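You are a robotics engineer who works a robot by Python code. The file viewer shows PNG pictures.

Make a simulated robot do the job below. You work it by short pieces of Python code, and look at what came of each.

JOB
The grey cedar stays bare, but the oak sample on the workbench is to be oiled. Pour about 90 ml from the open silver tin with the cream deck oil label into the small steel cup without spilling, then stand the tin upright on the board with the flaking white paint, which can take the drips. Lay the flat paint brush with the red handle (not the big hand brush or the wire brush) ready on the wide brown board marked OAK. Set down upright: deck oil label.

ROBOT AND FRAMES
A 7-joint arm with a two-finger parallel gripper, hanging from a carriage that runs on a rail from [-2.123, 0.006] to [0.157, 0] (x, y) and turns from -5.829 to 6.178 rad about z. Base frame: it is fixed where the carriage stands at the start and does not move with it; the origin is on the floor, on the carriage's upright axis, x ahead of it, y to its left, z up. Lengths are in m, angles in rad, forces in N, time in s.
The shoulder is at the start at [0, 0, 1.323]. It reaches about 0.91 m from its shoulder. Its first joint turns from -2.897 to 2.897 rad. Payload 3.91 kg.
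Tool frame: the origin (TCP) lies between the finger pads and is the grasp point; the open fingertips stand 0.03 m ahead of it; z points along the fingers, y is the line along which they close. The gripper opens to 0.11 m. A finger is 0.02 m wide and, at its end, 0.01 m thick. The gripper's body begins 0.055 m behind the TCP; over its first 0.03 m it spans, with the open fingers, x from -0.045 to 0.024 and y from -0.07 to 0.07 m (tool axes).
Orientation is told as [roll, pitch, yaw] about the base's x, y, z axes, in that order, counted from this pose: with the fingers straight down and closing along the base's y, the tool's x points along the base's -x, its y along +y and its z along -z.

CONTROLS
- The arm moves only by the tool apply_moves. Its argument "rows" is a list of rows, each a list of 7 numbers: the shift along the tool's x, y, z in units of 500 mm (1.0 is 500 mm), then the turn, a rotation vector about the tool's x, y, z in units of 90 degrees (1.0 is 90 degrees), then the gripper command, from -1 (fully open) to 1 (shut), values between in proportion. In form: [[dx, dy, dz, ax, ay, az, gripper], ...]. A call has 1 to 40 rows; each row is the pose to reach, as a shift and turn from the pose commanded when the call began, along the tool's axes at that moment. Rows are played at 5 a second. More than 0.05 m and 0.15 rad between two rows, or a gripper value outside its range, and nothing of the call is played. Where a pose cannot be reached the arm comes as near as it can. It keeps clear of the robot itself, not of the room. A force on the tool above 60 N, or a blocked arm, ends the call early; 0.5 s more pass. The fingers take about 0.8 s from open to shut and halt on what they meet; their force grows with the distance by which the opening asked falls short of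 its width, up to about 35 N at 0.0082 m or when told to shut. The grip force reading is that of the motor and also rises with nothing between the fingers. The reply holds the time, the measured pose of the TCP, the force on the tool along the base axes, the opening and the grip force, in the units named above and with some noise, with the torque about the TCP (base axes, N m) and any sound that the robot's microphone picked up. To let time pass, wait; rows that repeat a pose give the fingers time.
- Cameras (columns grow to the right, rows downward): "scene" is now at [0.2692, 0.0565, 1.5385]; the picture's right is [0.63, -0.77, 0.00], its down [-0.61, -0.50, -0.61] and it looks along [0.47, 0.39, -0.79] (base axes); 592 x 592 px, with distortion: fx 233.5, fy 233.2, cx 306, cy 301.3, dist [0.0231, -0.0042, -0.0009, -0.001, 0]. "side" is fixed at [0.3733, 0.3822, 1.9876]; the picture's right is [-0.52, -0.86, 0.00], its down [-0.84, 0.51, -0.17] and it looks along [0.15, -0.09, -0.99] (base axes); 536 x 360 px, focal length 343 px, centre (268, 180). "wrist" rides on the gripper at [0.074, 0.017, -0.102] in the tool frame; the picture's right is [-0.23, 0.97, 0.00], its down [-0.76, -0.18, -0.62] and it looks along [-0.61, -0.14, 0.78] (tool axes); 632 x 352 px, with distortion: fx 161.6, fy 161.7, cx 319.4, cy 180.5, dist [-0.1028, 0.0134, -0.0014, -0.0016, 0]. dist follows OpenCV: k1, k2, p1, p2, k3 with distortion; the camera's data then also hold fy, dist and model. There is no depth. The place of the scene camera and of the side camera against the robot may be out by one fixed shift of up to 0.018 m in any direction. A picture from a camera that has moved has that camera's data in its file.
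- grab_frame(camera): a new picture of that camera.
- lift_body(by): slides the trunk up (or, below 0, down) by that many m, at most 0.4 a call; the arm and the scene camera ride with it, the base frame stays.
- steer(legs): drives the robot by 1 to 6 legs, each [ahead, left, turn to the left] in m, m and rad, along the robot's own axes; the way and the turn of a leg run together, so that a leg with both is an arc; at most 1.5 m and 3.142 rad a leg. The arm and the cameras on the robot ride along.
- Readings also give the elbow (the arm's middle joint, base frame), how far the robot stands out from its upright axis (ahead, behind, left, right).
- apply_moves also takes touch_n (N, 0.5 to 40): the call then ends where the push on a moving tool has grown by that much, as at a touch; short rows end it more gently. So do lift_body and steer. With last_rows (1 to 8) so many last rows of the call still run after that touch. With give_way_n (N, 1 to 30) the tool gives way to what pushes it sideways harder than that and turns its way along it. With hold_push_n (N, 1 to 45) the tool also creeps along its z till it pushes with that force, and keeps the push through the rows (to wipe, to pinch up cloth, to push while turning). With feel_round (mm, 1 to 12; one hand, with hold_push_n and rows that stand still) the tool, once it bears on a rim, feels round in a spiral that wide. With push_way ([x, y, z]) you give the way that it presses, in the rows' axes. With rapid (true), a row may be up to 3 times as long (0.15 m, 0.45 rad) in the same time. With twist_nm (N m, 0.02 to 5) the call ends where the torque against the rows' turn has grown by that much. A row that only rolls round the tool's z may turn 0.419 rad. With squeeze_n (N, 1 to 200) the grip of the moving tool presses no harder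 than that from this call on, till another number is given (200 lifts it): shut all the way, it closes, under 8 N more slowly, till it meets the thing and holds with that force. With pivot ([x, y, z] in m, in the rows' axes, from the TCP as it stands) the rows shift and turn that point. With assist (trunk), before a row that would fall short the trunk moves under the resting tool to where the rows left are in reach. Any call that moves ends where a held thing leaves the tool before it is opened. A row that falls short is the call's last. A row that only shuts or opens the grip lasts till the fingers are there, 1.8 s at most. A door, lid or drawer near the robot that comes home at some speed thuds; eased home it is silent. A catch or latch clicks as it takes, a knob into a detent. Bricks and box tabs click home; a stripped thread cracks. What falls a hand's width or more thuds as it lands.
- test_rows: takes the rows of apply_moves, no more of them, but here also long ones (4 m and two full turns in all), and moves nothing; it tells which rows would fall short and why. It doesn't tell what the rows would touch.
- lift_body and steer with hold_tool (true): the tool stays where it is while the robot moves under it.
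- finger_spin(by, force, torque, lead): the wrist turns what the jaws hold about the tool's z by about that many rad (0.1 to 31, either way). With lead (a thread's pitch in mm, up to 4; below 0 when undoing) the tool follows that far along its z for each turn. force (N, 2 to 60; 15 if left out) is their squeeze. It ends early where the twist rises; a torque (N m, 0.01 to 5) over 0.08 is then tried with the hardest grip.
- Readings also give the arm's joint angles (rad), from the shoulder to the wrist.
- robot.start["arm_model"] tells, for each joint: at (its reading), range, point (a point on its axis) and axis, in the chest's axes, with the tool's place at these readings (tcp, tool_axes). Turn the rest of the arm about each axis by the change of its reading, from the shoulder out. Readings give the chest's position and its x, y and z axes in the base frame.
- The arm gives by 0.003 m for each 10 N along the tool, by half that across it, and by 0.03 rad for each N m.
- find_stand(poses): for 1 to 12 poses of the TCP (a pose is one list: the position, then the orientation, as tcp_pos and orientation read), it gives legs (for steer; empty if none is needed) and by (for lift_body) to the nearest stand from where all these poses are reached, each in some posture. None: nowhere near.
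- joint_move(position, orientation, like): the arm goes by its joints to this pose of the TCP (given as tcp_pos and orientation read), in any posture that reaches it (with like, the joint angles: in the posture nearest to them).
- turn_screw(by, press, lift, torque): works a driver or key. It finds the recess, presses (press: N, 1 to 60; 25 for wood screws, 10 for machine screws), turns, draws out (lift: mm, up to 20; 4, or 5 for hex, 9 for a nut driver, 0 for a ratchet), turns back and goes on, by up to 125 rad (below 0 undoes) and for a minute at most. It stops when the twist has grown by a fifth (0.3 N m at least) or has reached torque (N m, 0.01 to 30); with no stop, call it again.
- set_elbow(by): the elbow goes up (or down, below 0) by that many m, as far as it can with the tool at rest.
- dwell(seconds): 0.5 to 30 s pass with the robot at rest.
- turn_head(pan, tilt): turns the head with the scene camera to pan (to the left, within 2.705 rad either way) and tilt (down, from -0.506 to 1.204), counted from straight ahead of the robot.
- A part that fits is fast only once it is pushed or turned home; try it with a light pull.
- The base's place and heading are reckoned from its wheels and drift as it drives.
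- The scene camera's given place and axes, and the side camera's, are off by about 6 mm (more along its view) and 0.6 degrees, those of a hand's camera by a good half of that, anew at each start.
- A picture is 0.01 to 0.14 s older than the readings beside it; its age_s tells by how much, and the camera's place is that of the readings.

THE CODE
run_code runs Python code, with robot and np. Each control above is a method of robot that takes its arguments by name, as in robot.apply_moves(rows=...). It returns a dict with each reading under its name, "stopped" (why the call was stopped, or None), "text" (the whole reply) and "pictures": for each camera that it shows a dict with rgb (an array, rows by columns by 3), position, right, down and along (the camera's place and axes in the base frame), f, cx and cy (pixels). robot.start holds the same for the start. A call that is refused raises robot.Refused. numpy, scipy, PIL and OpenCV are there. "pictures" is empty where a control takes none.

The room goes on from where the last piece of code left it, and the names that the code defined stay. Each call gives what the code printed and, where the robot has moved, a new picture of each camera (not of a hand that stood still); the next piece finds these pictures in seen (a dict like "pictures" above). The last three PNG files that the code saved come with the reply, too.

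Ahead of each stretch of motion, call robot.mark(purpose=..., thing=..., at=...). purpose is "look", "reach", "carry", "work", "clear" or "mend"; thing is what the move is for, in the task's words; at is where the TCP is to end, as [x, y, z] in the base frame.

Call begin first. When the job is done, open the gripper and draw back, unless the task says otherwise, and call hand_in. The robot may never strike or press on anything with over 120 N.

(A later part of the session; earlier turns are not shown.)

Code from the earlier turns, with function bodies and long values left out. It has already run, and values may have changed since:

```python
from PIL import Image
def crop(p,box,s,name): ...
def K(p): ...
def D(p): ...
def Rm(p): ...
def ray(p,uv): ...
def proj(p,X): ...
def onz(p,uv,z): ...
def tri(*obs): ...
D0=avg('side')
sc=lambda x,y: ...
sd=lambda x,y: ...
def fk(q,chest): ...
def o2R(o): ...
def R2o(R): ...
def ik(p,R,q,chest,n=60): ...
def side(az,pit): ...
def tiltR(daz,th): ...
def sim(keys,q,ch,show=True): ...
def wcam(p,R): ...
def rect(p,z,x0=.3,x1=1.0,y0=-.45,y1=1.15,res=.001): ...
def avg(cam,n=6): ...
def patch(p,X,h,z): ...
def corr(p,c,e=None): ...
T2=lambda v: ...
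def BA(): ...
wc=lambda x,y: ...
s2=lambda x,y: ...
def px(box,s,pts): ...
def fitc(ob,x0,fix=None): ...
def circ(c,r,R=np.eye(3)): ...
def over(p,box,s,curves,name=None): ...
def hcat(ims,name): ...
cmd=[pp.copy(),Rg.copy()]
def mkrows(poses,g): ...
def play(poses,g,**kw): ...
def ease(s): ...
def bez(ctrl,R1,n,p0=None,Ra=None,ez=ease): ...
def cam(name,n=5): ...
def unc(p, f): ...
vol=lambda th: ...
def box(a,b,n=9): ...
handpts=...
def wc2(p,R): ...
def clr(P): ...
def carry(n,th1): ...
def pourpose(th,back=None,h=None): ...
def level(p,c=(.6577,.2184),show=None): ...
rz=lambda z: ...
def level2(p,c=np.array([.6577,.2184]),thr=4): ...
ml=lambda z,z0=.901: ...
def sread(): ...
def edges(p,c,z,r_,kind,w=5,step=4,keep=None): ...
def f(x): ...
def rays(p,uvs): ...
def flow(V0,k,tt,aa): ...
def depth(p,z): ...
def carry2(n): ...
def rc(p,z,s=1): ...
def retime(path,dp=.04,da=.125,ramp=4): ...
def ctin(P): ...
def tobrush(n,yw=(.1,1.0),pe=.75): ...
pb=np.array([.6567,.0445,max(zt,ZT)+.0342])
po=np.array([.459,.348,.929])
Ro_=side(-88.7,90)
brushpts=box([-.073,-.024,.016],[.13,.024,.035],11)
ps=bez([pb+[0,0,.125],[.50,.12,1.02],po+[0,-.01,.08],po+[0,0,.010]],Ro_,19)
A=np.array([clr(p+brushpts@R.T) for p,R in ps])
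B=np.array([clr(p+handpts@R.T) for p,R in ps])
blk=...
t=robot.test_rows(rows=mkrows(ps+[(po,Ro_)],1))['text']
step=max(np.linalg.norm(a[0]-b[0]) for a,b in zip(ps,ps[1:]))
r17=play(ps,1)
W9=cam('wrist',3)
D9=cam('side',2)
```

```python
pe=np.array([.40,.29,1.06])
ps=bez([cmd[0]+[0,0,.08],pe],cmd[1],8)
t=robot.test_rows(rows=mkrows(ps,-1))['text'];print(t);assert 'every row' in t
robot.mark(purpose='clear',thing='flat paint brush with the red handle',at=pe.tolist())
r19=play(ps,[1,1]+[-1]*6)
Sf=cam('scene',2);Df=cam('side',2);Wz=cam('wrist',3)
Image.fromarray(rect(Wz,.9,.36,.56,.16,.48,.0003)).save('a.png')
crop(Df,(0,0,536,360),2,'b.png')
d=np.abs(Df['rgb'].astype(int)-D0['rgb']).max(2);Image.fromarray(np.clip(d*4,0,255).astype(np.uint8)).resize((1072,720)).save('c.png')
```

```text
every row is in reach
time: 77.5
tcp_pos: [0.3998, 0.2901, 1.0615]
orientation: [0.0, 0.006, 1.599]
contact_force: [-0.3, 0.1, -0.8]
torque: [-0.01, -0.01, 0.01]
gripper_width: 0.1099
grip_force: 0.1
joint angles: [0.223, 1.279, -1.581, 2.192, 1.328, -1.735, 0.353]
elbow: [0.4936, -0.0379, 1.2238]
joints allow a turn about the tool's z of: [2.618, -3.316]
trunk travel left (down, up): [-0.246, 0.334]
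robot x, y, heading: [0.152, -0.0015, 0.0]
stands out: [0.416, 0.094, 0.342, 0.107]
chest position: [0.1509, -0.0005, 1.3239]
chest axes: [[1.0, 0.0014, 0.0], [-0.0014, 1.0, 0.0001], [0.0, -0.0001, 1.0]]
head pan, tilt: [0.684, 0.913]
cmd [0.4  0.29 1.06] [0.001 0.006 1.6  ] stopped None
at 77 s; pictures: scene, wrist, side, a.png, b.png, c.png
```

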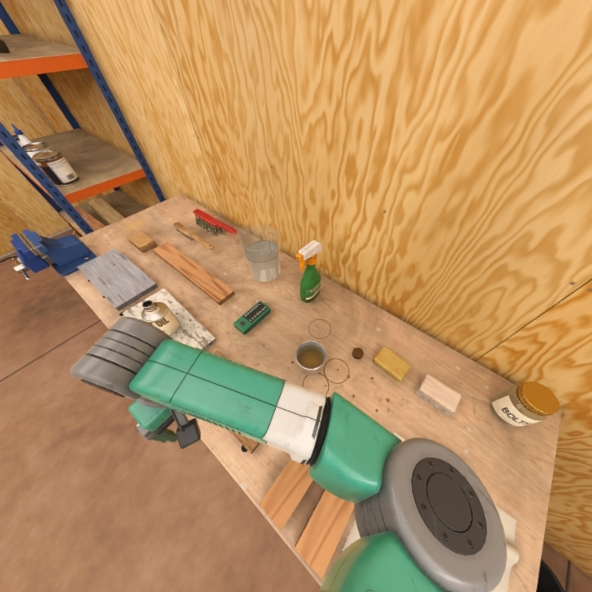

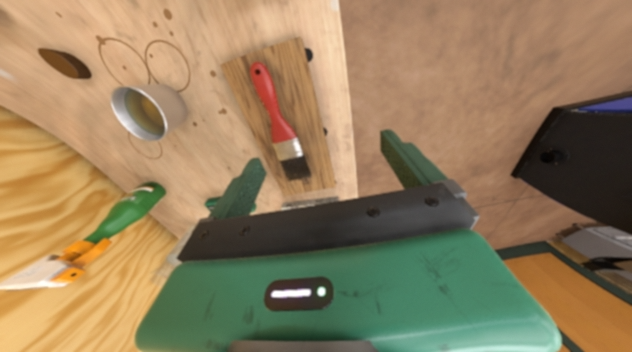

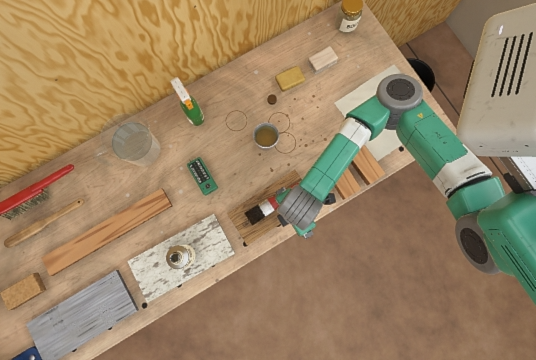

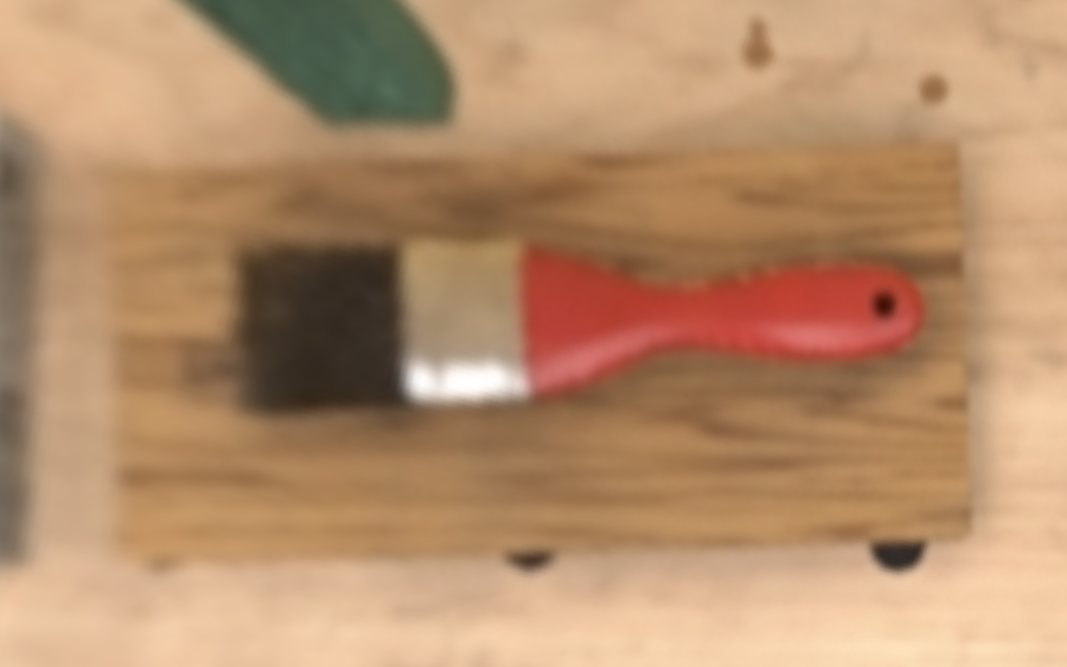

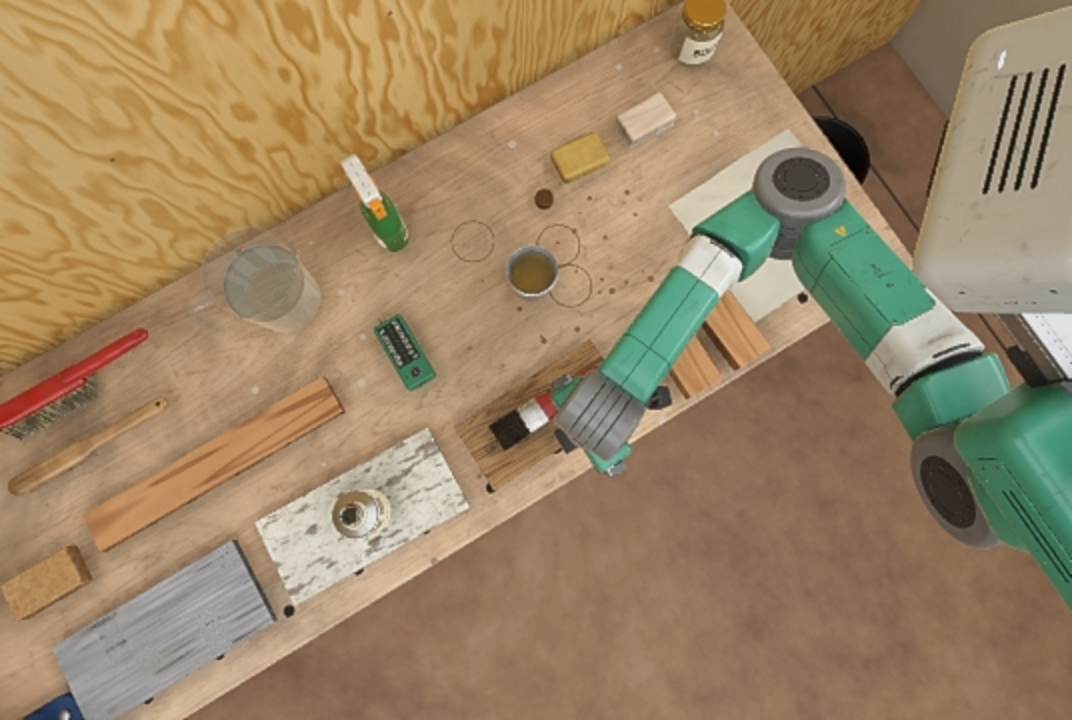

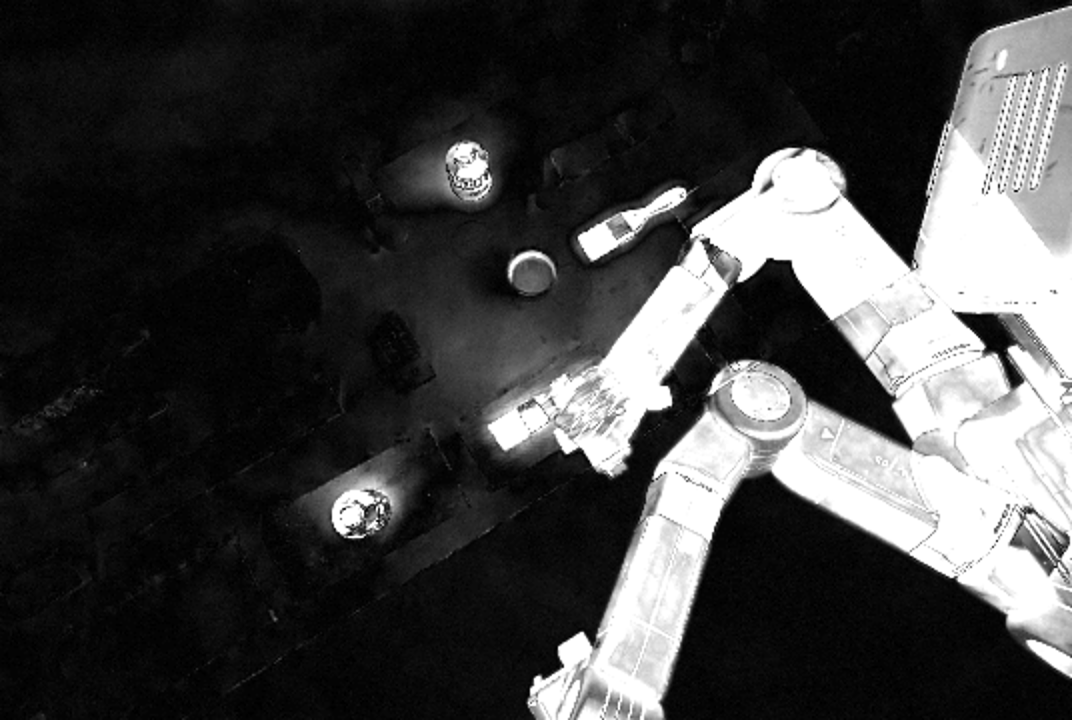

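Request:
hand_in()

```text
Handed in.
```

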